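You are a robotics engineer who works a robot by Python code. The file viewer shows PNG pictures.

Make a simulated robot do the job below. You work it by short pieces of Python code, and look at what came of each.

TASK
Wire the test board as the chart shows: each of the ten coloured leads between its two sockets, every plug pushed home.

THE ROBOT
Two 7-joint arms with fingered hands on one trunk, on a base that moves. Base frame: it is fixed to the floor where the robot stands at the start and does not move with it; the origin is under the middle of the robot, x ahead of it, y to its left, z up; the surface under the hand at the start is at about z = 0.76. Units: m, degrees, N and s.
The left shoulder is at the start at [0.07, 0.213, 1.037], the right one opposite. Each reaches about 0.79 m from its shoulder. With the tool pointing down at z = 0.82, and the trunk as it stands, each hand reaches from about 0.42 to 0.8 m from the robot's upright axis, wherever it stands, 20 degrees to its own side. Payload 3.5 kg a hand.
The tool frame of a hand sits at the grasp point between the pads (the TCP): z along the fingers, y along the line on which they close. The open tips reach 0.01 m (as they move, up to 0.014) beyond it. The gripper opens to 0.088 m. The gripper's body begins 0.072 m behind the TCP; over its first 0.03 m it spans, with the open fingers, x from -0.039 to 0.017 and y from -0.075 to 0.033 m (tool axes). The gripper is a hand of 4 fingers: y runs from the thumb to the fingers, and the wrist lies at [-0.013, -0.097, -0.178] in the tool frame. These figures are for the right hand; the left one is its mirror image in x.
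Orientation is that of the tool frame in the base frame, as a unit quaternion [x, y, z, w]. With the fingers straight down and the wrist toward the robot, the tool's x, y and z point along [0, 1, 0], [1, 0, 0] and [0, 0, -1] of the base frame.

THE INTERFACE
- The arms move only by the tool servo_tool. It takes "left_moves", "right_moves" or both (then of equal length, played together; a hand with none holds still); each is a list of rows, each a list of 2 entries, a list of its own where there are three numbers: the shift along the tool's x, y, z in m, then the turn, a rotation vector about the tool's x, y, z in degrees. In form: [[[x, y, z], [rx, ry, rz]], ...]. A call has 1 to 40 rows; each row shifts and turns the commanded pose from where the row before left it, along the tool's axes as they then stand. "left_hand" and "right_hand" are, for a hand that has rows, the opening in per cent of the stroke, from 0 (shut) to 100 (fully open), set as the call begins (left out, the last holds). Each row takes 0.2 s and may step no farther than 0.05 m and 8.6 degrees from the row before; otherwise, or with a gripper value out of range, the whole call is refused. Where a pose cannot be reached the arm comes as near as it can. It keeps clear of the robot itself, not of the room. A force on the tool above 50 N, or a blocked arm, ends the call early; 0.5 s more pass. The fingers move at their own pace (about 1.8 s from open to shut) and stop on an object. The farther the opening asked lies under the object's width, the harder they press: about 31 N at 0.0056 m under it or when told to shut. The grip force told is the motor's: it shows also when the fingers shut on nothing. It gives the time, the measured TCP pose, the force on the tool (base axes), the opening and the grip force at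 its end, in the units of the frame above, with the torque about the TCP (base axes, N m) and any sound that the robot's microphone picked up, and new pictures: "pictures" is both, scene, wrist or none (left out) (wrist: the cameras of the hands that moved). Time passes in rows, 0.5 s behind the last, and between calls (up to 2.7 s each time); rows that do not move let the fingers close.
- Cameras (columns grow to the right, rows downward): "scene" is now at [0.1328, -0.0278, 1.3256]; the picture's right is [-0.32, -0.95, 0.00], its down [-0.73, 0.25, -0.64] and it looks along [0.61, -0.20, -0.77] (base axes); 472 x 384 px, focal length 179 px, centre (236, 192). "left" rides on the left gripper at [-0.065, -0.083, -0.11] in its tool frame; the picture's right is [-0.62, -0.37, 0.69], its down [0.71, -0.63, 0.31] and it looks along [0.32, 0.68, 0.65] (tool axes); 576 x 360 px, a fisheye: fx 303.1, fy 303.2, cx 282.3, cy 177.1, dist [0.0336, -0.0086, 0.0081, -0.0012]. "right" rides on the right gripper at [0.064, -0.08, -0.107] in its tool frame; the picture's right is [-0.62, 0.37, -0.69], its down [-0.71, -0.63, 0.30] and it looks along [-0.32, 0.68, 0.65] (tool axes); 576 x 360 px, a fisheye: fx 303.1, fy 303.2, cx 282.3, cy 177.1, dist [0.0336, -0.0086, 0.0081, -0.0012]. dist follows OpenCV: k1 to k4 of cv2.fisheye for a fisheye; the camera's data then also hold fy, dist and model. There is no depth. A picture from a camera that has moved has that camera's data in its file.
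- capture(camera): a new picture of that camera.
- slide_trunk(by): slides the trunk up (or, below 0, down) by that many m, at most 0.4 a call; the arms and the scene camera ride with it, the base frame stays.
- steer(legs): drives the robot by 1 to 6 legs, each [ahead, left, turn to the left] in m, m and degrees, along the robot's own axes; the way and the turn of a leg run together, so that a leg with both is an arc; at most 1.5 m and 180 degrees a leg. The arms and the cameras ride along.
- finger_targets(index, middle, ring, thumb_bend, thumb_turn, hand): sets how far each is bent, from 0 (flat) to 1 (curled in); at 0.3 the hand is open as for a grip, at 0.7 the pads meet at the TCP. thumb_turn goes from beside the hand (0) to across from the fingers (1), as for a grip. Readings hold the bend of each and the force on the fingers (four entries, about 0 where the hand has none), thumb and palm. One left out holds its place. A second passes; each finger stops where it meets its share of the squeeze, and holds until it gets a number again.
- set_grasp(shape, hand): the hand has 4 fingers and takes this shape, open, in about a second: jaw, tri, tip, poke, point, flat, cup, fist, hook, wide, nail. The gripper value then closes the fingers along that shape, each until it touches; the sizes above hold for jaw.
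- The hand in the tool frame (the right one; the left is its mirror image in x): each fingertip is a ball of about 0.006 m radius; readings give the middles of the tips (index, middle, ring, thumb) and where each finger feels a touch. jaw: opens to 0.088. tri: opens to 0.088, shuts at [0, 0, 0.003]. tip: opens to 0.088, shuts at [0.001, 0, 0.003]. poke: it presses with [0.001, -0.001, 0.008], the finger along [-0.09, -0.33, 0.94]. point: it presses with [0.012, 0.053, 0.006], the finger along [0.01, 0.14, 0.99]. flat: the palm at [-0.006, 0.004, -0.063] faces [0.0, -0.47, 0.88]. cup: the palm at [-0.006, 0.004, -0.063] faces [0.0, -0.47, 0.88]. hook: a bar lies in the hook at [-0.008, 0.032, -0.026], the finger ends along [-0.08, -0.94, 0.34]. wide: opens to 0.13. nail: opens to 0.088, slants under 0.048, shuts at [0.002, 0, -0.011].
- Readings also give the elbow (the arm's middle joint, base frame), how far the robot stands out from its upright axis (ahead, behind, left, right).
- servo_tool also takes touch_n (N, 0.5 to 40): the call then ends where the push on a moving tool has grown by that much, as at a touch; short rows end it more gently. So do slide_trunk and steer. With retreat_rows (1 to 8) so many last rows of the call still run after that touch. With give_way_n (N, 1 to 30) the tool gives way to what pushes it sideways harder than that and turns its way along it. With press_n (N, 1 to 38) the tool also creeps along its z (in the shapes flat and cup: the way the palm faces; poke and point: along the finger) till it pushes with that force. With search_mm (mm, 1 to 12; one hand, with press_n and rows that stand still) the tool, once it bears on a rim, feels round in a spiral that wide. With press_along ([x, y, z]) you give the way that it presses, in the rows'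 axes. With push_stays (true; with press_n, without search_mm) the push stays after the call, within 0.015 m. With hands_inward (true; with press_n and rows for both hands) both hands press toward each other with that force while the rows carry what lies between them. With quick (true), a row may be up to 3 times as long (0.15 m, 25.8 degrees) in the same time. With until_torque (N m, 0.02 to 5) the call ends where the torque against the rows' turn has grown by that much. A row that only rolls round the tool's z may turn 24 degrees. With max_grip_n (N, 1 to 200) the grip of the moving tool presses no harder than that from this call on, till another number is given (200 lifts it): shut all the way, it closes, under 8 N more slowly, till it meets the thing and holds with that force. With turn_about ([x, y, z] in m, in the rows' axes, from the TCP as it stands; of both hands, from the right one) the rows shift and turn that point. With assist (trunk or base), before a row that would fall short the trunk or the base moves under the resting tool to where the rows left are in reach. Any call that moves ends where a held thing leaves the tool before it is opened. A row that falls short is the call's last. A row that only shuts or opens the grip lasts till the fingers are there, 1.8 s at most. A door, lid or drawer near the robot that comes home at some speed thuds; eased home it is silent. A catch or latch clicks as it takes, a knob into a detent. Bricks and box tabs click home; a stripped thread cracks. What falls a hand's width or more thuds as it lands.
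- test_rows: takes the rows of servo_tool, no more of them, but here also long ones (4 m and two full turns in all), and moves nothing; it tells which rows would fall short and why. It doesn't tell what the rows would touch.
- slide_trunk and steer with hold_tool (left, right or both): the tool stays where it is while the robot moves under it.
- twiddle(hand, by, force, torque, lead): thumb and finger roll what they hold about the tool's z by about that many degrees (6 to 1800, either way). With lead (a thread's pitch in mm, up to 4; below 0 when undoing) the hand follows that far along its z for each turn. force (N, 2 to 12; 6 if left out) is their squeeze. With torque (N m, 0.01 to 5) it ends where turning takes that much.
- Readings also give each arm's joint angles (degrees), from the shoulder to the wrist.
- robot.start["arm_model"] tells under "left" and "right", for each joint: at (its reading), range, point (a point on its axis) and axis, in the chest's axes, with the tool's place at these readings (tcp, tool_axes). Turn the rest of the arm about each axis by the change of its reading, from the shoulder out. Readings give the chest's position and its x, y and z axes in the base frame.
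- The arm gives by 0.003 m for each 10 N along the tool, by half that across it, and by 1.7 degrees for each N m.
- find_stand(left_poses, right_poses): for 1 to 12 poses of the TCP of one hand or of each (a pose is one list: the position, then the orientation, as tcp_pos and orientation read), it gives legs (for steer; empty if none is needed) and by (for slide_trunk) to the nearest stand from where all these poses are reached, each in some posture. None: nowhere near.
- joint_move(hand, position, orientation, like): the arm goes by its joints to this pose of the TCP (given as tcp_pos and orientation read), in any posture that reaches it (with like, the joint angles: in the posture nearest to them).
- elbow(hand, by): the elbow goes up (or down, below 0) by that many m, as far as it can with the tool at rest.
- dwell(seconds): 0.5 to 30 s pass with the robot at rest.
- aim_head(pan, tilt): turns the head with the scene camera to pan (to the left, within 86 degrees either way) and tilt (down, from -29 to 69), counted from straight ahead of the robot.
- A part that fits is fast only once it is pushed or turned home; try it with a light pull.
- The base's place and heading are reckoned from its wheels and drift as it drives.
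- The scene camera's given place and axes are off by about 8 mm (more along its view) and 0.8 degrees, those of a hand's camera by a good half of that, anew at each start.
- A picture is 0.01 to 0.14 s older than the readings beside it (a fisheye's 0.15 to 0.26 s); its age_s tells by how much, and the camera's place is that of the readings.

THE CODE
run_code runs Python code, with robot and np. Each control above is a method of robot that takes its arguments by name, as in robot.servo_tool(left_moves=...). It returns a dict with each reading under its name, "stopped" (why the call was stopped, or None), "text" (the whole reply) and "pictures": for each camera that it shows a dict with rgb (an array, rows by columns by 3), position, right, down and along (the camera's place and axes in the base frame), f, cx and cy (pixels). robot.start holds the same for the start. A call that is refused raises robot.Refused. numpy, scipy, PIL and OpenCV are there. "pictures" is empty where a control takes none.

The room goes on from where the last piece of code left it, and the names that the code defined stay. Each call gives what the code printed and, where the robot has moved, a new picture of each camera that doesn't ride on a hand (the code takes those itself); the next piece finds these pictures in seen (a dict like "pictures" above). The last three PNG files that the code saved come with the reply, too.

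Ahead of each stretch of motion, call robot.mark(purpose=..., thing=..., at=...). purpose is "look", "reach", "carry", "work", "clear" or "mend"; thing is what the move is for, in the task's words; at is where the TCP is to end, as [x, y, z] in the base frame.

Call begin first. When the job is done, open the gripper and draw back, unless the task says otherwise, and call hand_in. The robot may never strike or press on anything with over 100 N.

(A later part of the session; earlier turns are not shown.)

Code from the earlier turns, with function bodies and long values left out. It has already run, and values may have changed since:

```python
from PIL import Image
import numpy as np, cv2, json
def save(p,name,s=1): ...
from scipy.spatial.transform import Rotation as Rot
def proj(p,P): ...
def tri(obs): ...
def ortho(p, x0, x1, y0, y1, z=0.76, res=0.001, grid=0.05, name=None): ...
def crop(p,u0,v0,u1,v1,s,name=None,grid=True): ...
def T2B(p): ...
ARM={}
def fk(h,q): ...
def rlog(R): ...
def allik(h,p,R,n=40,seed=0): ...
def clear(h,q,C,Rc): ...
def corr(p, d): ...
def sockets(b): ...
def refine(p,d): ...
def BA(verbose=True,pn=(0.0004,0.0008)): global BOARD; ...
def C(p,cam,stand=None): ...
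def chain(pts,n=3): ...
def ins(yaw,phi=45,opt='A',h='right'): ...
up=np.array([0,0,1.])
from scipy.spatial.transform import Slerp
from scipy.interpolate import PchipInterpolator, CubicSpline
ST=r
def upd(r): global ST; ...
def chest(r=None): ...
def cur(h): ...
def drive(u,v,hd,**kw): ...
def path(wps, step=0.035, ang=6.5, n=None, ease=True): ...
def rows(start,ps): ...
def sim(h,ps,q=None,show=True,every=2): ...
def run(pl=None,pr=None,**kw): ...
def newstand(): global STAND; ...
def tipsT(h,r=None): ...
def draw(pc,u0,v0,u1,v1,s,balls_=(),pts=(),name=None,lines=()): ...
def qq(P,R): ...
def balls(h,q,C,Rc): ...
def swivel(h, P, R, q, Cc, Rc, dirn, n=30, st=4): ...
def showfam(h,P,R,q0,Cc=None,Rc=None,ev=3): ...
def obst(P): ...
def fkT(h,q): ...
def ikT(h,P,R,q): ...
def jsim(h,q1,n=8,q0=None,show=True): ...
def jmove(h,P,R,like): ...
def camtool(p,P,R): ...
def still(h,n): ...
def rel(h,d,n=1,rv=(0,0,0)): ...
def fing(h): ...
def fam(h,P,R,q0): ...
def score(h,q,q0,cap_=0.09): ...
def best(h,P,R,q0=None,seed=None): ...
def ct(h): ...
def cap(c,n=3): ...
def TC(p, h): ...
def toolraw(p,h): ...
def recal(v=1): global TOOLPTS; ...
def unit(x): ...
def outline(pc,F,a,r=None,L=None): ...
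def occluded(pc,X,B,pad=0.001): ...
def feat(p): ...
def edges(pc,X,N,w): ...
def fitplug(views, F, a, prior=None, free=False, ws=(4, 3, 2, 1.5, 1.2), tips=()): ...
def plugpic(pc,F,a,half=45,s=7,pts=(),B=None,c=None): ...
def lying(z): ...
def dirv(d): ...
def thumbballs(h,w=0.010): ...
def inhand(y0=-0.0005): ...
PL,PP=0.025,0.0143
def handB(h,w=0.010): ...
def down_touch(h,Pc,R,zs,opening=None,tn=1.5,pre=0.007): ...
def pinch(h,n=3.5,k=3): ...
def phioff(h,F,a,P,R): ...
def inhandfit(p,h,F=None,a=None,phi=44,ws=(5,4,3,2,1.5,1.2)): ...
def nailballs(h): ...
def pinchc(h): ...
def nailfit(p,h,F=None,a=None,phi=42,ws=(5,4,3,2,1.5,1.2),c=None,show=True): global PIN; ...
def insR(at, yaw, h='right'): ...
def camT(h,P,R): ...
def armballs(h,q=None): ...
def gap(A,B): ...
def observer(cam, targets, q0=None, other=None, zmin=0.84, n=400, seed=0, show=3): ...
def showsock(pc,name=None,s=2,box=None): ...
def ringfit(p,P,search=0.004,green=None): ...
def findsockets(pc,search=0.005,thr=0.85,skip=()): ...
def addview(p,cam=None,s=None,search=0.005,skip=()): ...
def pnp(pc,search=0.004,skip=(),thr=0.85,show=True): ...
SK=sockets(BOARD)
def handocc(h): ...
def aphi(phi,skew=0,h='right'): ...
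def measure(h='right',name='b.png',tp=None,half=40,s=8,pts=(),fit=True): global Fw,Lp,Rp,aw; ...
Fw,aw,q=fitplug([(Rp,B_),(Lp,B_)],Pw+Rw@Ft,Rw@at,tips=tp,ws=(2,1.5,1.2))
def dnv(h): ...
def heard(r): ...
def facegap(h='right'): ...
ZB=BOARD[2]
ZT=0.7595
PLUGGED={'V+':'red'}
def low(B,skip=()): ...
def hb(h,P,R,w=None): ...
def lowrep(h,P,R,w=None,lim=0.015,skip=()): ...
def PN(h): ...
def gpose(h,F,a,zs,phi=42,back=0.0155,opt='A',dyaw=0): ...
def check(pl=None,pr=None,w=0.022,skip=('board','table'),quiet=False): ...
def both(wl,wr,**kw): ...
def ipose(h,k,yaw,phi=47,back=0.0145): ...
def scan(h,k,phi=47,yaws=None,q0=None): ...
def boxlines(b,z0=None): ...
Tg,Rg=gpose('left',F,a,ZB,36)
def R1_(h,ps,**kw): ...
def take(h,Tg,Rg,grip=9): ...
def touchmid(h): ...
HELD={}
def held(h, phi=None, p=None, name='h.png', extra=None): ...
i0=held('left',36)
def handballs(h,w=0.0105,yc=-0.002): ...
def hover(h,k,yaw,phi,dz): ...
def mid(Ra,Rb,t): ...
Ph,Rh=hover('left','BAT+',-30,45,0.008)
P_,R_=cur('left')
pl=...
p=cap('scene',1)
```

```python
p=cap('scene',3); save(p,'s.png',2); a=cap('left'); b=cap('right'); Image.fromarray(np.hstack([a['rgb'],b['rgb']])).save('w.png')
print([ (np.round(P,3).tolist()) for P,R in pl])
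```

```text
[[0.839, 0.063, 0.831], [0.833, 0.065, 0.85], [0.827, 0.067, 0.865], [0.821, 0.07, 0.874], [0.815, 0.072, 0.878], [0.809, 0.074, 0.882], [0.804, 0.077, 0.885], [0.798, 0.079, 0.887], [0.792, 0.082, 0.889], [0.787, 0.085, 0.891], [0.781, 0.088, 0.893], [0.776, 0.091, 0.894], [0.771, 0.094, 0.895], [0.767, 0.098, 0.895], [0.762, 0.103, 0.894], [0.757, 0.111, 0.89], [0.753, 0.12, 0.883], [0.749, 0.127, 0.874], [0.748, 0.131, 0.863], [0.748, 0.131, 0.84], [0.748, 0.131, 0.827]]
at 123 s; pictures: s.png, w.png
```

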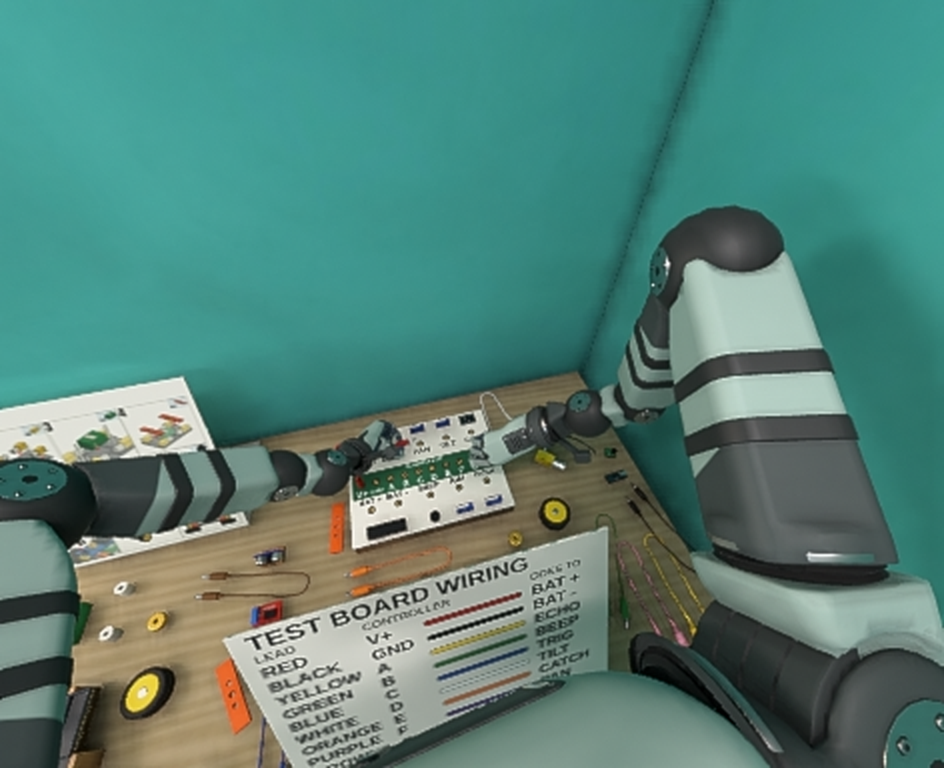

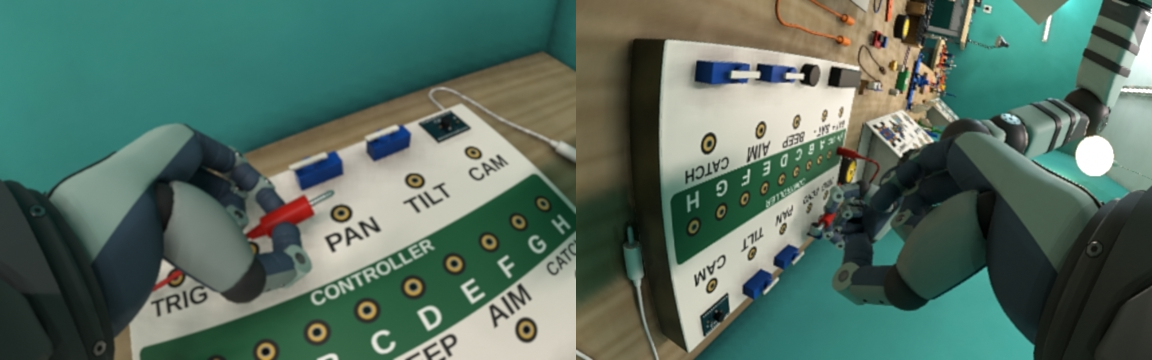

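```python
robot.mark(purpose='carry',thing='red lead, second plug',at=list(T2B(pl[-1][0])))
r=run(pl=pl); fing('left'); print(heard(r))
im=held('left')
Ft,at=HELD['left'][:2]
Pw,Rw=measure('left',pts=[SK['BAT+']],fit=False); print(SK['BAT+'])
a=cap('left'); b=cap('right'); Image.fromarray(np.hstack([a['rgb'],b['rgb']])).save('w.png')
```

```text
t 127.8 stopped None base [0.2983, -0.0469, -12.1] chest [0.3, -0.0495, 1.1754]
left T [0.7511 0.1324 0.8282] F [-0.3, -0.2, -0.5] w 0.0067 gf 9.4 q [105.0, 17.6, 5.8, 103.4, -46.2, -5.5, -151.3] elbT [0.627 0.357 1.221]
  err left [3.3 1.9 0.9] [-0.3 -0.1  0.2]
left ff [7.6, 0.0, 0.0, 0.0, 7.6, 0.1] tips [-0.003, 0.0075, -0.011] [-0.0019, -0.0115, -0.012] ['left_touch: [[-0.0029, 0.0041, -0.0108], -, -, [-0.002, -0.008, -0.0114]]']
[]
phi 28.3 skew -0.2 off -1.2 along 16.7 [(15, 15)]
pnp 6 rms 0.08 [ 0.4  0.2 -1.3] [-0.06 -0.01  0.02]
pnp 16 rms 0.11 [-0.4 -0.4  0.2] [-0.04 -0.04 -0.01]
tip [0.7356 0.1438 0.8046] axis [-0.248  0.13  -0.96 ] phi 28.3 skew -0.2 tool F [-0.0166 -0.002  -0.0022] pose diff [-1.3  1.3  0.4]
[0.73474014 0.14036051 0.79575872]
at 128 s; pictures: scene, h.png, b.png, w.png
```

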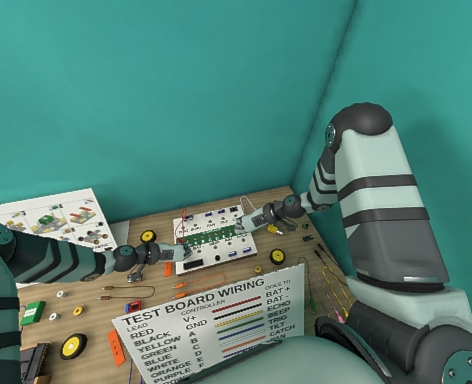

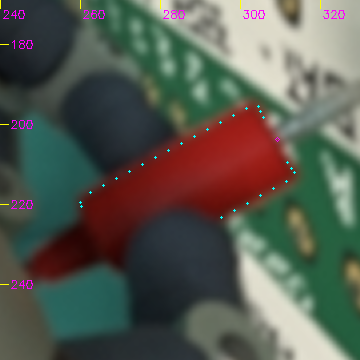

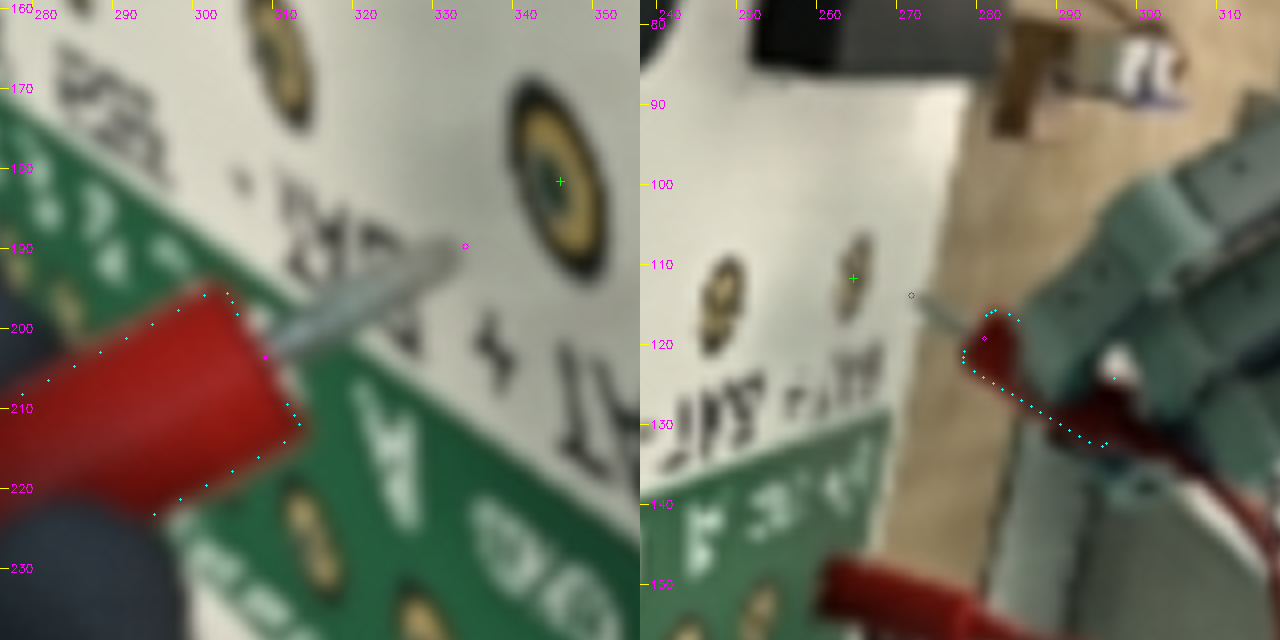

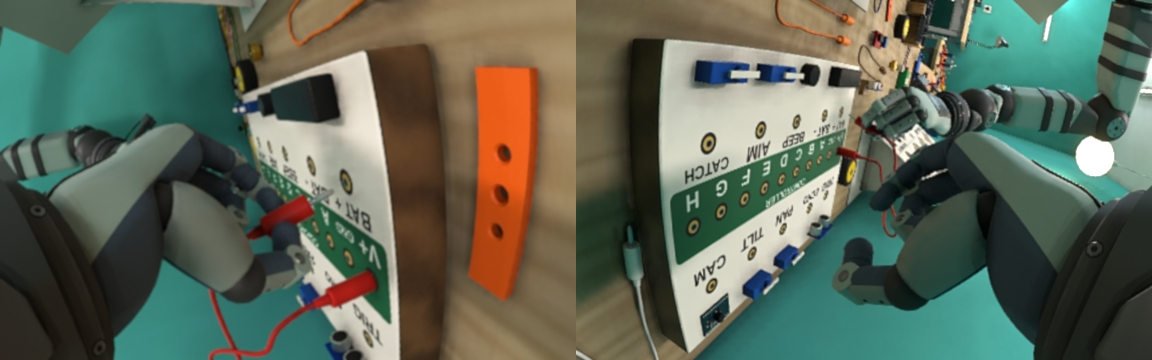

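```python
X,e=tri([(Lp,333.7,190.2),(Rp,271.7,113.8)]); print(X,e, Fw+PP*aw)
tip=(X+Fw+PP*aw)/2
def feed(h,k,tip,a,touch=2,deep=0.006):
    P,R=cur(h); S=SK[k]; d=unit(a-up)      # half way between the pin's axis and straight down
    t0=S-0.0005*up+d*(0.0035/d[2])           # 3 mm over the mouth, on the line into it
    P0=P+t0-tip; ps=path([(P,R),(P0,R)],step=0.004,ease=False)+[(P0,R)]
    ps+=[(P0+d*0.001*(i+1),R) for i in range(int((0.003+deep)/0.001))]
    r=R1_(h,ps,touch_n=touch); P2,R2=cur(h); t2=tip+P2-P
    print('tip rel socket mm',np.round((t2-S)*1e3,1),'F',r[h+'_contact_force']); fing(h); return t2
robot.mark(purpose='work',thing='red lead, second plug into BAT+',at=list(T2B(SK['BAT+']+0.02*up)))
t2=feed('left','BAT+',tip,aw)
im=held('left'); Ft,at=HELD['left'][:2]
Pw,Rw=measure('left',pts=[SK['BAT+']],fit=False)
```

```text
[0.73568977 0.14338042 0.80456168] [array([ 0.2, -0.4]), array([0.1, 0.2])] [0.73558946 0.14376585 0.80457034]
t 130.2 stopped stopped in row 9 (left hand): the force on the tool changed by as much as was asked; the commanded pose now lies on the row's line, as far along as the tool got base [0.2982, -0.0469, -12.1] chest [0.2998, -0.0496, 1.1753]
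left T [0.7478 0.1289 0.8193] F [0.6, 0.0, 0.0] w 0.0067 gf 8.9 q [103.2, 17.0, 6.3, 102.6, -46.2, -4.5, -151.6] elbT [0.629 0.358 1.21 ]
  err left [-1.7 -0.7  5.8] [ 0.1 -0.   0. ]
tip rel socket mm [-2.4 -0.3 -0.1] F [0.6, 0.0, 0.0]
left ff [7.8, 0.1, 0.0, 0.1, 7.9, 0.0] tips [-0.003, 0.0075, -0.011] [-0.0019, -0.0115, -0.012] ['left_touch: [[-0.0033, 0.0034, -0.0104], -, -, [-0.0023, -0.0084, -0.0125]]']
phi 31.1 skew -0.5 off -0.5 along 15.9 [(15, 15)]
pnp 7 rms 0.13 [ 0.4  0.3 -0.5] [-0.15 -0.1  -0.05]
pnp 14 rms 0.11 [-0.5 -0.4  0.1] [-0.06 -0.02 -0.01]
tip [0.7339 0.1395 0.7959] axis [-0.206  0.11  -0.972] phi 31.1 skew -0.5 tool F [-0.016  -0.0024 -0.0029] pose diff [-0.5  0.5 -0. ]
at 130 s; pictures: scene, h.png, b.png
```

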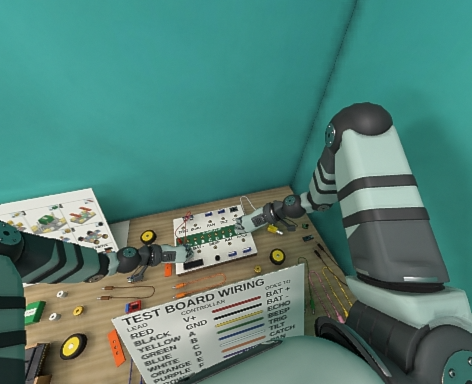

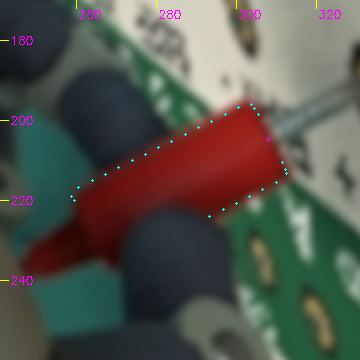

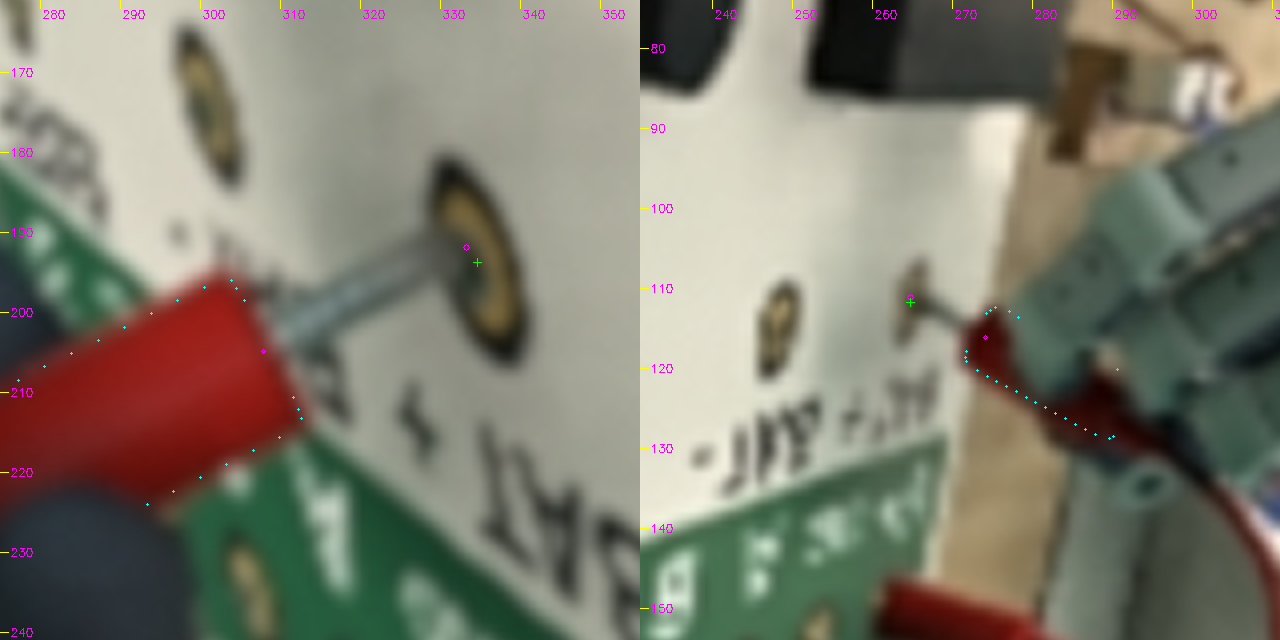

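```python
def upright(h,k,Pw,Rw,c,n=5,f=3):
    cw=Pw+Rw@c; d=SK[k]-cw; d[2]=0; print('pinch offset mm',np.round(d*1e3,1),'height',round(float(cw[2]-ZB)*1e3,1))
    r=R1_(h,rel(h,d,n)+[rel(h,d,1)[0]]*2,press_n=f,press_along=dnv(h)); fing(h); print(heard(r)); return r
F,a,c=HELD['left']; cax=F-((F-c)@a)*a
r=upright('left','BAT+',Pw,Rw,cax)
im=held('left'); Ft,at=HELD['left'][:2]
Pw,Rw=measure('left',pts=[SK['BAT+']],fit=False)
```

```text
pinch offset mm [-5.4  4.2  0. ] height 29.5
t 131.9 stopped None base [0.2983, -0.0469, -12.1] chest [0.2997, -0.0498, 1.1754]
left T [0.7425 0.1314 0.817 ] F [1.8, -1.2, 2.2] w 0.0067 gf 9.0 q [102.9, 17.5, 5.7, 103.3, -46.8, -4.3, -152.7] elbT [0.628 0.356 1.213]
  err left [ 0.1 -1.7 -2.3] [-0.1  0.  -0. ]
left ff [7.9, 0.0, 0.1, 0.0, 8.0, 0.0] tips [-0.003, 0.0075, -0.011] [-0.0017, -0.012, -0.012] ['left_touch: [[-0.0028, 0.0039, -0.0114], -, -, [-0.0028, -0.0072, -0.0113]]']
[]
phi 33.1 skew -8.7 off -2.5 along 16.2 [(19, 19)]
pnp 5 rms 0.06 [-0.2  0.7 -1.3] [-0.02 -0.07  0.02]
pnp 15 rms 0.11 [-0.5 -0.4  0.2] [-0.05 -0.01 -0.  ]
tip [0.7332 0.1445 0.7933] axis [-0.104  0.217 -0.971] phi 33.1 skew -8.7 tool F [-0.0147 -0.0038 -0.0005] pose diff [-0.3  1.5  0.3]
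at 132 s; pictures: scene, h.png, b.png
```

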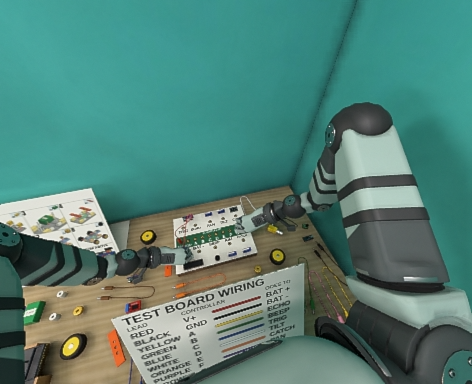

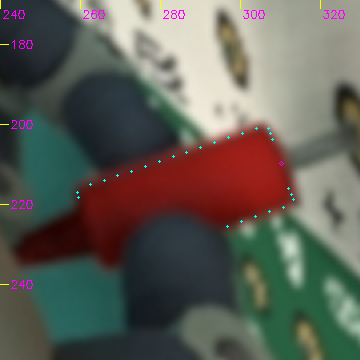

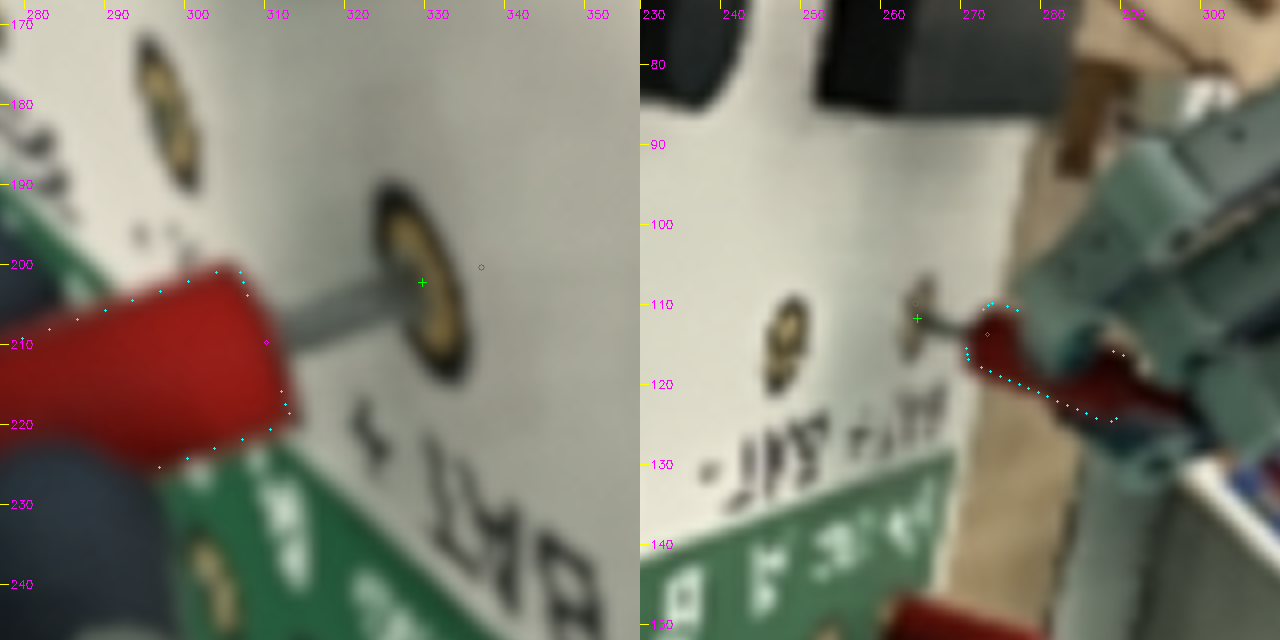

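```python
def seat(h,n=11,f=18,g=18):
    P0=cur(h)[0]; r=R1_(h,still(h,n),**{h+'_hand':0},max_grip_n=g,press_n=f,press_along=dnv(h)); fing(h); print(heard(r),'sank mm',np.round((P0-cur(h)[0])*1e3,1)); return r
r=seat('left')
im=held('left'); Ft,at=HELD['left'][:2]
Pw,Rw=measure('left',pts=[SK['BAT+']],fit=False)
```

```text
t 134.3 stopped None base [0.2983, -0.0469, -12.1] chest [0.2988, -0.0487, 1.1758]
left T [0.7439 0.1311 0.8082] F [1.2, 2.2, 17.9] w 0.0075 gf 18.3 q [100.8, 17.3, 6.0, 101.4, -47.4, -4.3, -153.0] elbT [0.632 0.358 1.2  ]
  err left [ 1.4 -0.3 -8.8] [-0.4 -0.3  0.2]
left ff [16.2, 0.1, 0.0, 0.0, 19.6, 0.0] tips [-0.0032, 0.0078, -0.0112] [0.0018, -0.0122, -0.0133] ['left_touch: [[-0.0032, 0.0023, -0.0099], -, -, [0.0001, -0.0083, -0.0119]]']
[] sank mm [-1.4  0.3  8.8]
phi 35.3 skew -7.4 off 0.0 along 18.9 [(16, 16)]
pnp 3 rms 0.07 [-0.5  0.3 -1.8] [ 0.01 -0.04 -0.  ]
pnp 15 rms 0.11 [-0.5  0.  -0.6] [-0.01  0.07  0.03]
tip [0.7326 0.1449 0.7835] axis [-0.078  0.175 -0.982] phi 35.3 skew -7.4 tool F [-0.0167 -0.0043 -0.0005] pose diff [-1.8  1.8  1.1]
at 134 s; pictures: scene, h.png, b.png
```

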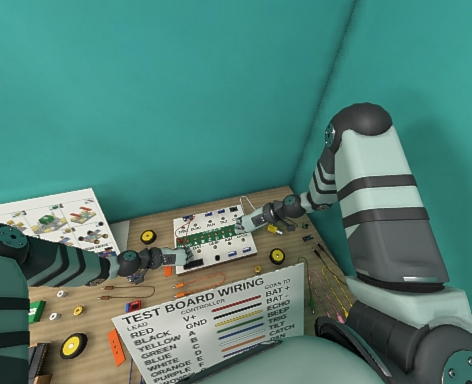

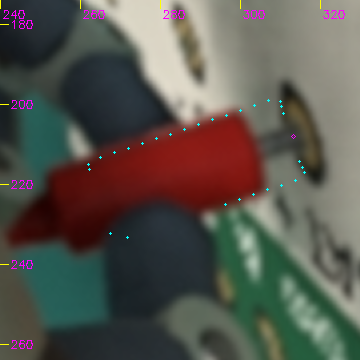

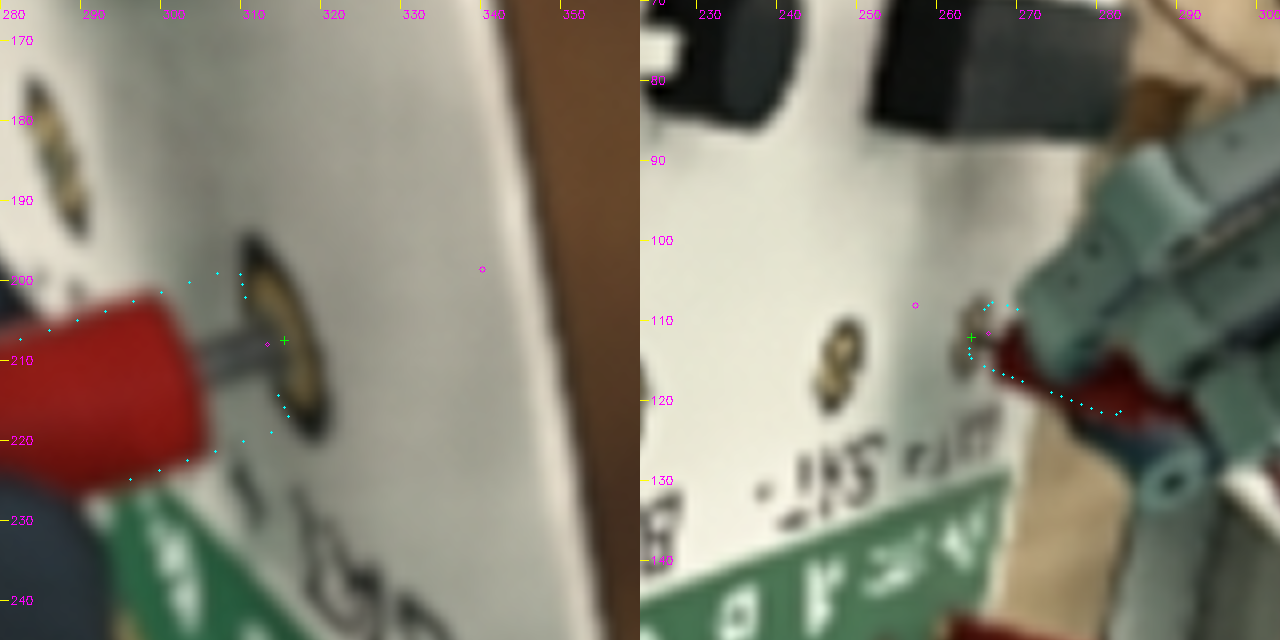

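```python
def gapfit(k,views,g0=0.004,B=None,free=True):
    S=SK[k]; F=S+g0*up
    pr=lambda F,a:list(((F+a*((S[2]-0.004-F[2])/a[2]))-S)[:2]/0.0005)
    F,a,q=fitplug([(v,B) for v in views],F,-up,prior=pr,ws=(4,3,2,1.5,1.2)); print('gap mm %.1f'%((F[2]-S[2])*1e3),'axis',np.round(a,3),'xy',np.round((F-S)[:2]*1e3,1),q); return F,a
B_=handocc('left'); F,a=gapfit('BAT+',[Lp,Rp],0.0048,B_)
S=SK['BAT+']
Image.fromarray(np.vstack([np.hstack([plugpic(p,F_,a_,40,7,B=B_,c=proj(p,S+0.014*up)) for p in (Lp,Rp)]) for F_,a_ in ((F,a),(S+0.0048*up,-up))])).save('b.png')
print(ST['text'])
```

```text
gap mm 7.1 axis [-0.035  0.103 -0.994] xy [ 0.5 -1.1] [(20, 20), (15, 15)]
time_s: 134.3
left_tcp_pos: [0.7514, -0.0777, 0.8082]
left_orientation: [0.852, -0.35, 0.356, 0.155]
left_contact_force: [1.2, 2.2, 17.9]
left_mean force: [1.28, 0.81, 13.14]
left_torque: [0.07, 0.1, -0.03]
left_grip_width: 0.0075
left_finger_force: 18.3
left_shape: nail
left_bend: [0.75, 1.0, 1.0, 0.5, 1.0]
left_finger forces: [16.2, 0.1, 0.0, 0.0, 19.6, 0.0]
left_fingertips: [[-0.0032, 0.0078, -0.0112], [0.0063, -0.002, -0.0488], [0.0207, -0.0033, -0.0547], [0.0018, -0.0122, -0.0133]]
left_touch: [[-0.0032, 0.0023, -0.0099], -, -, [0.0001, -0.0083, -0.0119]]
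left_joint angles: [100.8, 17.3, 6.0, 101.4, -47.4, -4.3, -153.0]
left_elbow: [0.7055, 0.1713, 1.2005]
right_tcp_pos: [0.7087, -0.284, 0.8991]
right_orientation: [-0.074, 0.921, 0.031, 0.382]
right_contact_force: [0.3, 0.6, 0.0]
right_mean force: [0.03, -0.01, -0.12]
right_torque: [0.02, 0.04, 0.02]
right_grip_width: 0.0231
right_finger_force: 0.1
right_shape: nail
right_bend: [0.71, 0.93, 0.95, 0.5, 1.0]
right_finger forces: [0.0, 0.0, 0.1, 0.0, 0.0, 0.1]
right_fingertips: [[0.0027, 0.0169, -0.0114], [-0.0081, -0.0028, -0.04], [-0.0207, -0.0061, -0.0467], [0.0025, -0.0174, -0.0119]]
right_joint angles: [120.1, 14.5, -16.6, 117.5, -63.0, 0.3, -146.6]
right_elbow: [0.5609, -0.4046, 1.2925]
left joints allow a turn about the tool's z of: [60.0, -190.0]
trunk travel left (down, up): [-0.739, 0.101]
robot x, y, heading: [0.2983, -0.0469, -12.1]
stands out: [0.471, 0.265, 0.359, 0.392]
chest position: [0.2988, -0.0487, 1.1758]
chest axes: [[0.9782, -0.2076, -0.0017], [0.2076, 0.9782, 0.0001], [0.0017, -0.0004, 1.0]]
head pan, tilt: [-18.7, 50.1]
stops so far: 1
at 134 s; pictures: b.png
```

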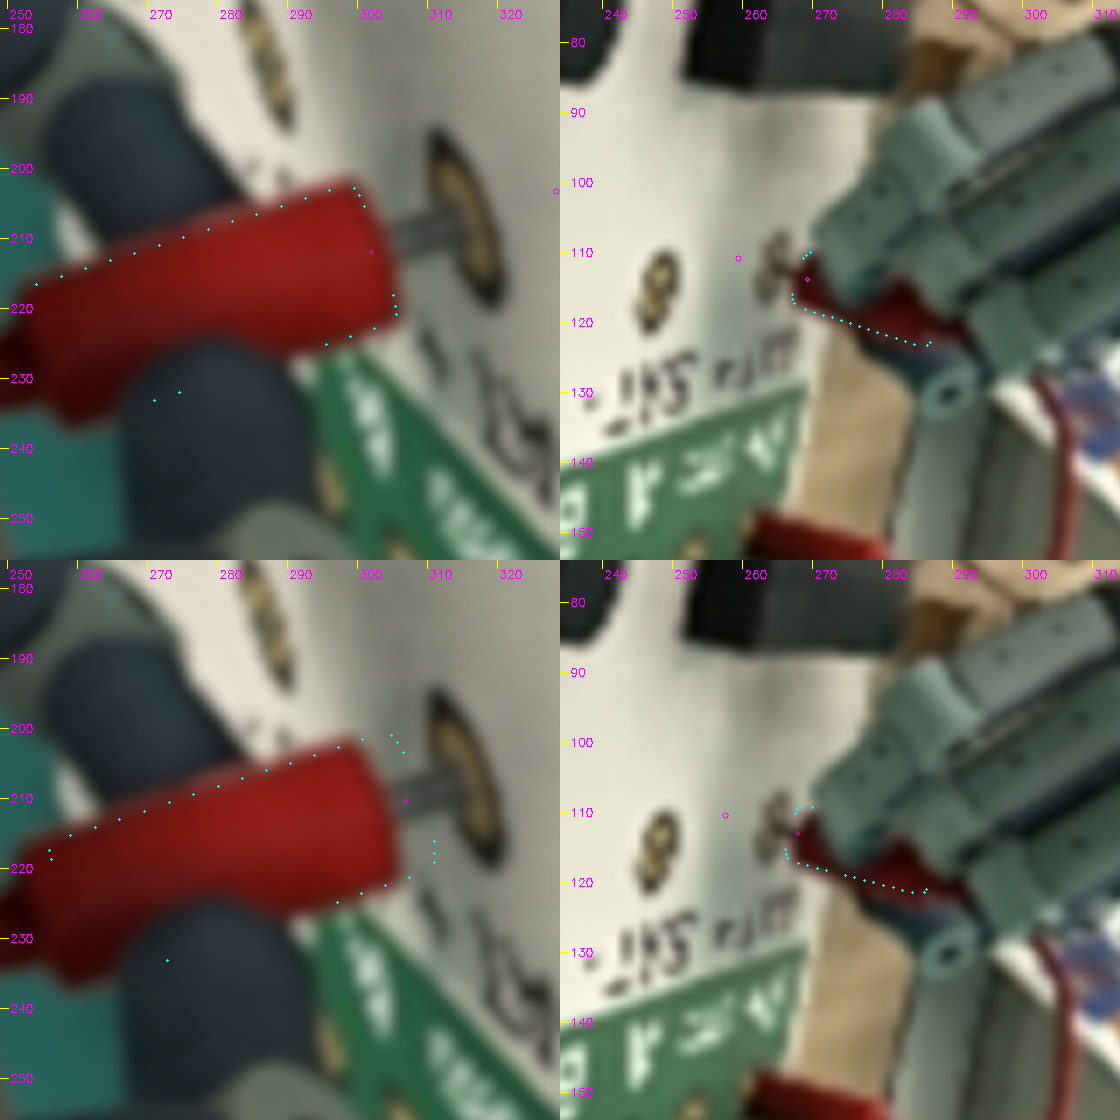

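```python
h='left'; P0=cur(h)[0]; ps=rel(h,[-0.0007,0.002,0],2); ps+=[ps[-1]]*7
r=R1_(h,ps,left_hand=0,max_grip_n=20,press_n=20,press_along=dnv(h)); fing(h); print(heard(r),np.round((P0-cur(h)[0])*1e3,1),r['left_mean force'])
Pw,Rw=measure('left',pts=[SK['BAT+']],fit=False)
B_=handocc('left'); F,a=gapfit('BAT+',[Lp,Rp],0.001 if heard(r) else 0.0045,B_)
Image.fromarray(np.hstack([plugpic(p,F,a,40,7,B=B_,c=proj(p,S+0.014*up)) for p in (Lp,Rp)])).save('b.png')
```

```text
t 136.6 stopped None base [0.2983, -0.0469, -12.1] chest [0.2993, -0.0491, 1.1756]
left T [0.7417 0.1327 0.8011] F [0.5, 0.2, 11.9] w 0.0065 gf 20.4 q [99.7, 17.4, 6.0, 100.5, -47.5, -4.4, -153.4] elbT [0.632 0.357 1.197]
  err left [-1.5 -0.4 -7.1] [ 0.2  0.1 -0.3]
left ff [18.2, 0.1, 0.1, 0.0, 19.1, 0.0] tips [-0.0029, 0.0073, -0.0102] [0.0022, -0.0118, -0.0127] ['left_touch: [[-0.0025, 0.0036, -0.0102], -, -, [-0.0007, -0.0085, -0.0119]]']
['heard: snap'] [ 2.2 -1.6  7.1] [1.0, -0.14, 16.04]
pnp 1 rms 0.01 [-0.4  1.  -0.3] [-0.06 -0.02  0.01]
pnp 15 rms 0.12 [-0.6  0.3 -0.1] [0.01 0.07 0.04]
tip [0.7325 0.1452 0.7757] axis [-0.079  0.179 -0.981] phi 35.3 skew -7.4 tool F [-0.0167 -0.0043 -0.0005] pose diff [0.3 0.4 0.3]
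gap mm 0.3 axis [-0.009  0.071 -0.997] xy [ 0.2 -0.2] [(16, 16), (12, 11)]
at 137 s; pictures: scene, b.png
```

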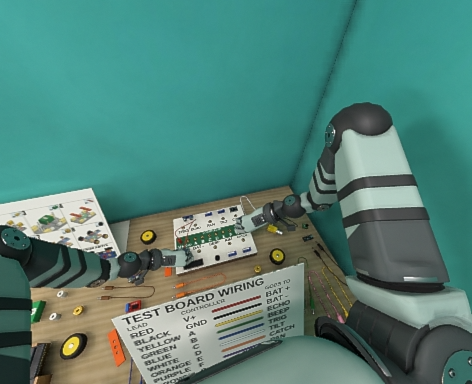

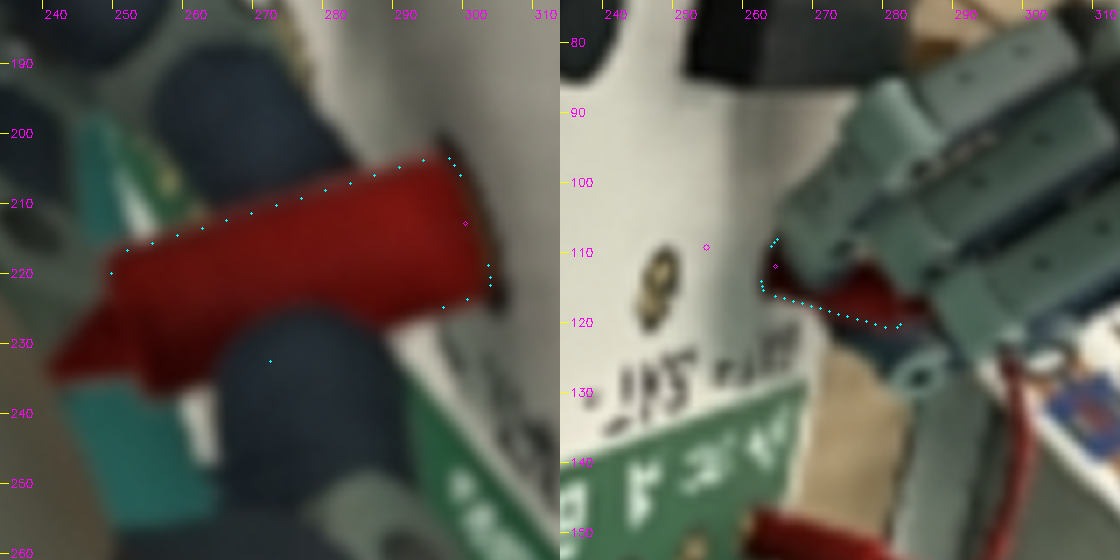

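```python
PLUGGED['BAT+']='red'
p=cap('scene',5); pc=C(p,'scene')
a=crop(pc,280,215,380,335,7)
b=ortho(pc,0.35,0.80,-0.44,-0.10,0.7645,0.00054,0.05)
H=max(a.shape[0],b.shape[0]); pad=lambda x:np.pad(x,((0,H-x.shape[0]),(0,0),(0,0)))
Image.fromarray(np.hstack([pad(a),pad(b)])).save('a.png')
print(ARM['right']['rng'])
```

```text
[[ -66.  170.]
 [ -23.  147.]
 [-147.  147.]
 [   2.  144.]
 [ -84.   84.]
 [-115.  115.]
 [-172.  172.]]
at 137 s; pictures: a.png
```

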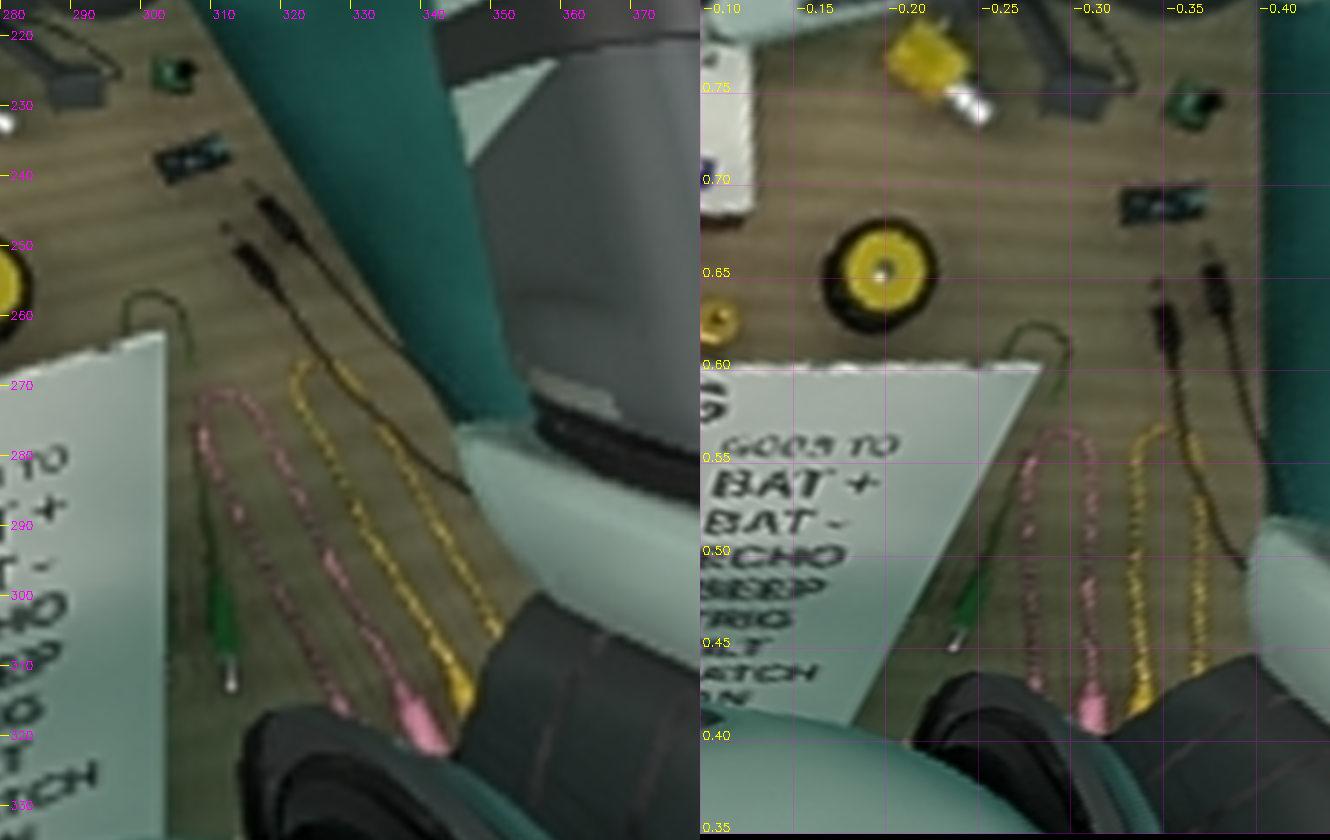

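```python
ZL=ZT+0.00525
Fb,ab,q=fitplug([(pc,None)],[0.634,-0.349,ZL],dirv(12),prior=lying(ZL),ws=(1.5,1.2,1)); print(Fb,np.degrees(np.arctan2(ab[1],ab[0])),q)
Fb2,ab2,q=fitplug([(pc,None)],[0.657,-0.376,ZL],dirv(14),prior=lying(ZL),ws=(1.5,1.2,1)); print(Fb2,np.degrees(np.arctan2(ab2[1],ab2[0])),q)
q0=np.array(ST['right_joint angles'])
Cc,Rc=chest()
for phi in (20,35):
  for dy in (0,12):
    Tg,Rg=gpose('right',Fb,ab,ZT,phi,dyaw=dy); print('phi',phi,'dyaw',dy,np.round(Tg,3),lowrep('right',Tg,Rg,0.022,skip=('table',)))
    F_=allik('right',Rc.T@(Tg-Cc),Rc.T@Rg,30)
    F_=sorted(F_,key=lambda q:-score('right',q,q0))[:3]
    for q in F_: print('   ',np.round(q),np.round(Rc@fk('right',q)[2][3]+Cc,2),{k:round(v,3) for k,v in clear('right',q,Cc,Rc).items() if v<0.12})
```

```text
[ 0.63520119 -0.34903231  0.76474892] 13.368084492209672 [(34, 33)]
[ 0.65606017 -0.37645559  0.76475013] 11.942005099710995 [(34, 34)]
phi 20 dyaw 0 [ 0.622 -0.354  0.755] {}
    [ 93.  24.   1. 126.  50.  61. 102.] [ 0.66 -0.27  1.16] {'chart': 0.019, 'rwall': 0.032}
    [ 89.   7. -10. 126.  42.  58. 114.] [ 0.68 -0.2   1.14] {'chart': 0.007, 'rwall': 0.032}
    [ 75. -21. -33. 127.  24.  53. 135.] [ 0.64 -0.07  1.08] {'chart': -0.027, 'rwall': 0.032}
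phi 20 dyaw 12 [ 0.622 -0.354  0.755] {}
    [ 97.  28. -15. 127.   2.  70.  52.] [ 0.65 -0.3   1.18] {'chart': 0.08, 'rwall': 0.024}
    [ 90.   9. -19. 126.  19.  69.  87.] [ 0.68 -0.21  1.15] {'chart': 0.037, 'rwall': 0.024}
    [ 89.   9. -19. 126.  20.  69.  89.] [ 0.68 -0.21  1.14] {'chart': 0.035, 'rwall': 0.024}
phi 35 dyaw 0 [ 0.625 -0.354  0.756] {}
    [ 90.  35. -12. 125. -16.  83.  47.] [ 0.63 -0.33  1.15] {'chart': 0.067, 'rwall': 0.03}
    [ 80.  30. -21. 122. -69.  84.  10.] [ 0.63 -0.31  1.11] {'chart': 0.067, 'rwall': 0.03}
    [ 91.  37.  -8. 125.  -1.  83.  58.] [ 0.63 -0.34  1.15] {'chart': 0.067, 'rwall': 0.027}
phi 35 dyaw 12 [ 0.625 -0.353  0.756] {}
    [ 79.   8. -29. 123. -15.  87.  76.] [ 0.67 -0.21  1.1 ] {'chart': 0.044, 'rwall': 0.02}
    [ -30.  -12. -133.  123.   27.   39. -112.] [ 0.25 -0.14  0.91] {'chart': 0.07, 'rwall': 0.02}
    [ -39.   -1. -145.  123.   15.   38. -105.] [ 0.22 -0.19  0.93] {'chart': 0.085, 'rwall': 0.02}
at 137 s; pictures: none, as the robot has not moved
```

```python
def jpath(h,qs,step=0.035,ang=7.0,q0=None):
    # poses along a joint-space line through qs, resampled into rows with easing
    qs=[np.array(ST[h+'_joint angles'] if q0 is None else q0,float)]+[np.array(q,float) for q in qs]
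    if len(qs)>2:
        s=np.r_[0,np.cumsum([np.linalg.norm(b-a) for a,b in zip(qs,qs[1:])])]; Q=PchipInterpolator(s,np.array(qs))(np.linspace(0,s[-1],41))
    else: Q=[qs[0]+(qs[1]-qs[0])*t for t in np.linspace(0,1,41)]
    return [fkT(h,q) for q in Q]
def fixends(W,A,B):
    # bend a list of poses so that it starts at A and ends at B exactly
    n=len(W); d0,d1=A[0]-W[0][0],B[0]-W[-1][0]; r0,r1=rlog(A[1]@W[0][1].T),rlog(B[1]@W[-1][1].T)
    return [(P+d0*(1-t)+d1*t,Rot.from_rotvec(r0*(1-t)+r1*t).as_matrix()@R) for (P,R),t in zip(W,np.linspace(0,1,n))]
Tg,Rg=gpose('right',Fb,ab,ZT,32); Hv=Tg+0.045*up+np.array([0,0.004,0])
q1,e=ikT('right',Hv,Rg,np.array([90,30,-12,125,0,78,55.])); print(np.round(q1),e)
showfam('right',Hv,Rg,q1,ev=4)
print(jsim('right',q1,10))
```

```text
[106.  42. -12. 135.   2.  80.  50.] 0.00015040171274264476
[ 84.  21. -34. 132. -87.  84.   4.] [ 0.657 -0.273  1.124] {'chart': 0.062, 'rwall': 0.034}
[ 84.  21. -34. 132. -87.  84.   4.] [ 0.657 -0.273  1.124] {'chart': 0.062, 'rwall': 0.034}
[ 84.  21. -34. 132. -86.  83.   3.] [ 0.656 -0.276  1.126] {'chart': 0.062, 'rwall': 0.034}
[ 90.  26. -30. 133. -70.  82.  10.] [ 0.651 -0.297  1.152] {'chart': 0.062, 'rwall': 0.034}
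[ 95.  30. -27. 134. -54.  81.  19.] [ 0.643 -0.313  1.173] {'chart': 0.062, 'rwall': 0.034}
[ 99.  33. -23. 134. -38.  81.  27.] [ 0.635 -0.328  1.189] {'chart': 0.062, 'rwall': 0.034}
[103.  37. -19. 134. -22.  81.  36.] [ 0.625 -0.341  1.2  ] {'chart': 0.062, 'rwall': 0.024}
[105.  41. -15. 135.  -6.  80.  45.] [ 0.615 -0.354  1.206] {'chart': 0.062, 'rwall': 0.01}
[106.  45.  -9. 135.  10.  80.  54.] [ 0.604 -0.368  1.206] {'chart': 0.062, 'rwall': -0.003}
[106.  49.  -3. 134.  26.  81.  63.] [ 0.592 -0.381  1.2  ] {'chart': 0.062, 'rwall': -0.016}
[103.  53.   5. 134.  42.  81.  72.] [ 0.58  -0.393  1.189] {'chart': 0.062, 'rwall': -0.028}
[ 99.  57.  14. 134.  57.  81.  81.] [ 0.567 -0.405  1.173] {'chart': 0.053, 'rwall': -0.039}
[ 91.  62.  26. 133.  73.  82.  88.] [ 0.551 -0.416  1.153] {'chart': 0.045, 'rwall': -0.05}
[ 0.756 -0.079  0.901] {}
[ 0.75  -0.112  0.868] {'chart': 0.071}
[ 0.738 -0.143  0.84 ] {'chart': 0.042, 'rwall': 0.1}
[ 0.722 -0.173  0.817] {'chart': 0.024, 'rwall': 0.089}
[ 0.706 -0.2    0.799] {'chart': 0.02, 'rwall': 0.076}
[ 0.689 -0.227  0.786] {'chart': 0.024, 'rwall': 0.063}
[ 0.674 -0.253  0.778] {'chart': 0.032, 'rwall': 0.051}
[ 0.66  -0.279  0.775] {'chart': 0.042, 'rwall': 0.039}
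[ 0.648 -0.305  0.778] {'chart': 0.054, 'rwall': 0.027}
[ 0.636 -0.329  0.786] {'chart': 0.059, 'rwall': 0.016}
[ 0.624 -0.35   0.8  ] {'chart': 0.062, 'rwall': 0.005}
{'chart': 0.02, 'sheet': 0.45, 'rwall': 0.005, 'bwall': 0.224}
at 137 s; pictures: none, as the robot has not moved
```

```python
def bump(W,d,pw=1.0):
    return [(P+np.array(d)*np.sin(np.pi*t**pw),R) for (P,R),t in zip(W,np.linspace(0,1,len(W)))]
q1=np.array([97,31,-25,134,-45,81,23.]); q1,e=ikT('right',Hv,Rg,q1)
W=fixends(jpath('right',[q1]),cur('right'),(Hv,Rg))
for d in ([0.02,0,0.08],[0.05,0,0.08],[0.03,0.04,0.10],[0.03,-0.04,0.08]):
    pr=path(bump(W,d)[::2],step=0.035,ang=7.5); print(d); Q=check(pr=pr,w=0.022,skip=())
sim('right',pr,every=3);
```

```text
[0.02, 0, 0.08]
right 29 rows; near: {'chart': 0.047, 'rwall': 0.004} end q [ 92.  28. -29. 133. -65.  82.  13.] 
arm gap 0.190
[0.05, 0, 0.08]
right 29 rows; near: {'rwall': 0.012} end q [ 99.  34. -23. 134. -38.  81.  27.] 
arm gap 0.190
[0.03, 0.04, 0.1]
right 29 rows; near: {'chart': 0.029, 'rwall': 0.017} end q [104.  39. -17. 135. -15.  80.  40.] 
arm gap 0.189
[0.03, -0.04, 0.08]
right 29 rows; near: {'rwall': -0.02} end q [ 88.  25. -31. 133. -77.  83.   7.] 
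arm gap 0.193
0 [ 0.761 -0.086  0.899] [ 120.   15.  -17.  117.  -62.    1. -143.] elb [ 0.65 -0.24  1.29] chart 0.106 
3 [ 0.764 -0.122  0.899] [ 124.   18.  -19.  119.  -59.    4. -124.] elb [ 0.64 -0.26  1.31] chart 0.088 
6 [ 0.763 -0.157  0.898] [ 127.   21.  -22.  121.  -54.    8. -106.] elb [ 0.62 -0.27  1.32] chart 0.075 
9 [ 0.757 -0.19   0.896] [130.  23. -24. 123. -50.  12. -87.] elb [ 0.61 -0.28  1.33] rwall 0.065 
12 [ 0.748 -0.22   0.891] [132.  25. -27. 125. -45.  18. -69.] elb [ 0.6  -0.29  1.33] rwall 0.057 
15 [ 0.734 -0.248  0.88 ] [132.  27. -28. 128. -40.  26. -51.] elb [ 0.6  -0.3   1.33] rwall 0.052 
18 [ 0.716 -0.273  0.865] [130.  30. -29. 131. -36.  35. -34.] elb [ 0.6  -0.32  1.32] rwall 0.046 
21 [ 0.694 -0.298  0.845] [126.  35. -28. 133. -32.  47. -18.] elb [ 0.6  -0.34  1.29] rwall 0.026 
24 [ 0.665 -0.322  0.823] [120.  44. -25. 135. -32.  61.  -6.] elb [ 0.59 -0.37  1.25] rwall -0.006 
27 [ 0.63  -0.346  0.803] [ 91.  29. -30. 133. -75.  79.   0.] elb [ 0.65 -0.31  1.16] rwall 0.035 
28 [ 0.624 -0.35   0.8  ] [ 88.  25. -31. 133. -77.  83.   7.] elb [ 0.65 -0.29  1.14] rwall 0.034 
right clear {'chart': 0.062, 'sheet': 0.455, 'rwall': -0.02, 'bwall': 0.206} end q [ 88.  25. -31. 133. -77.  83.   7.]
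at 137 s; pictures: none, as the robot has not moved
```

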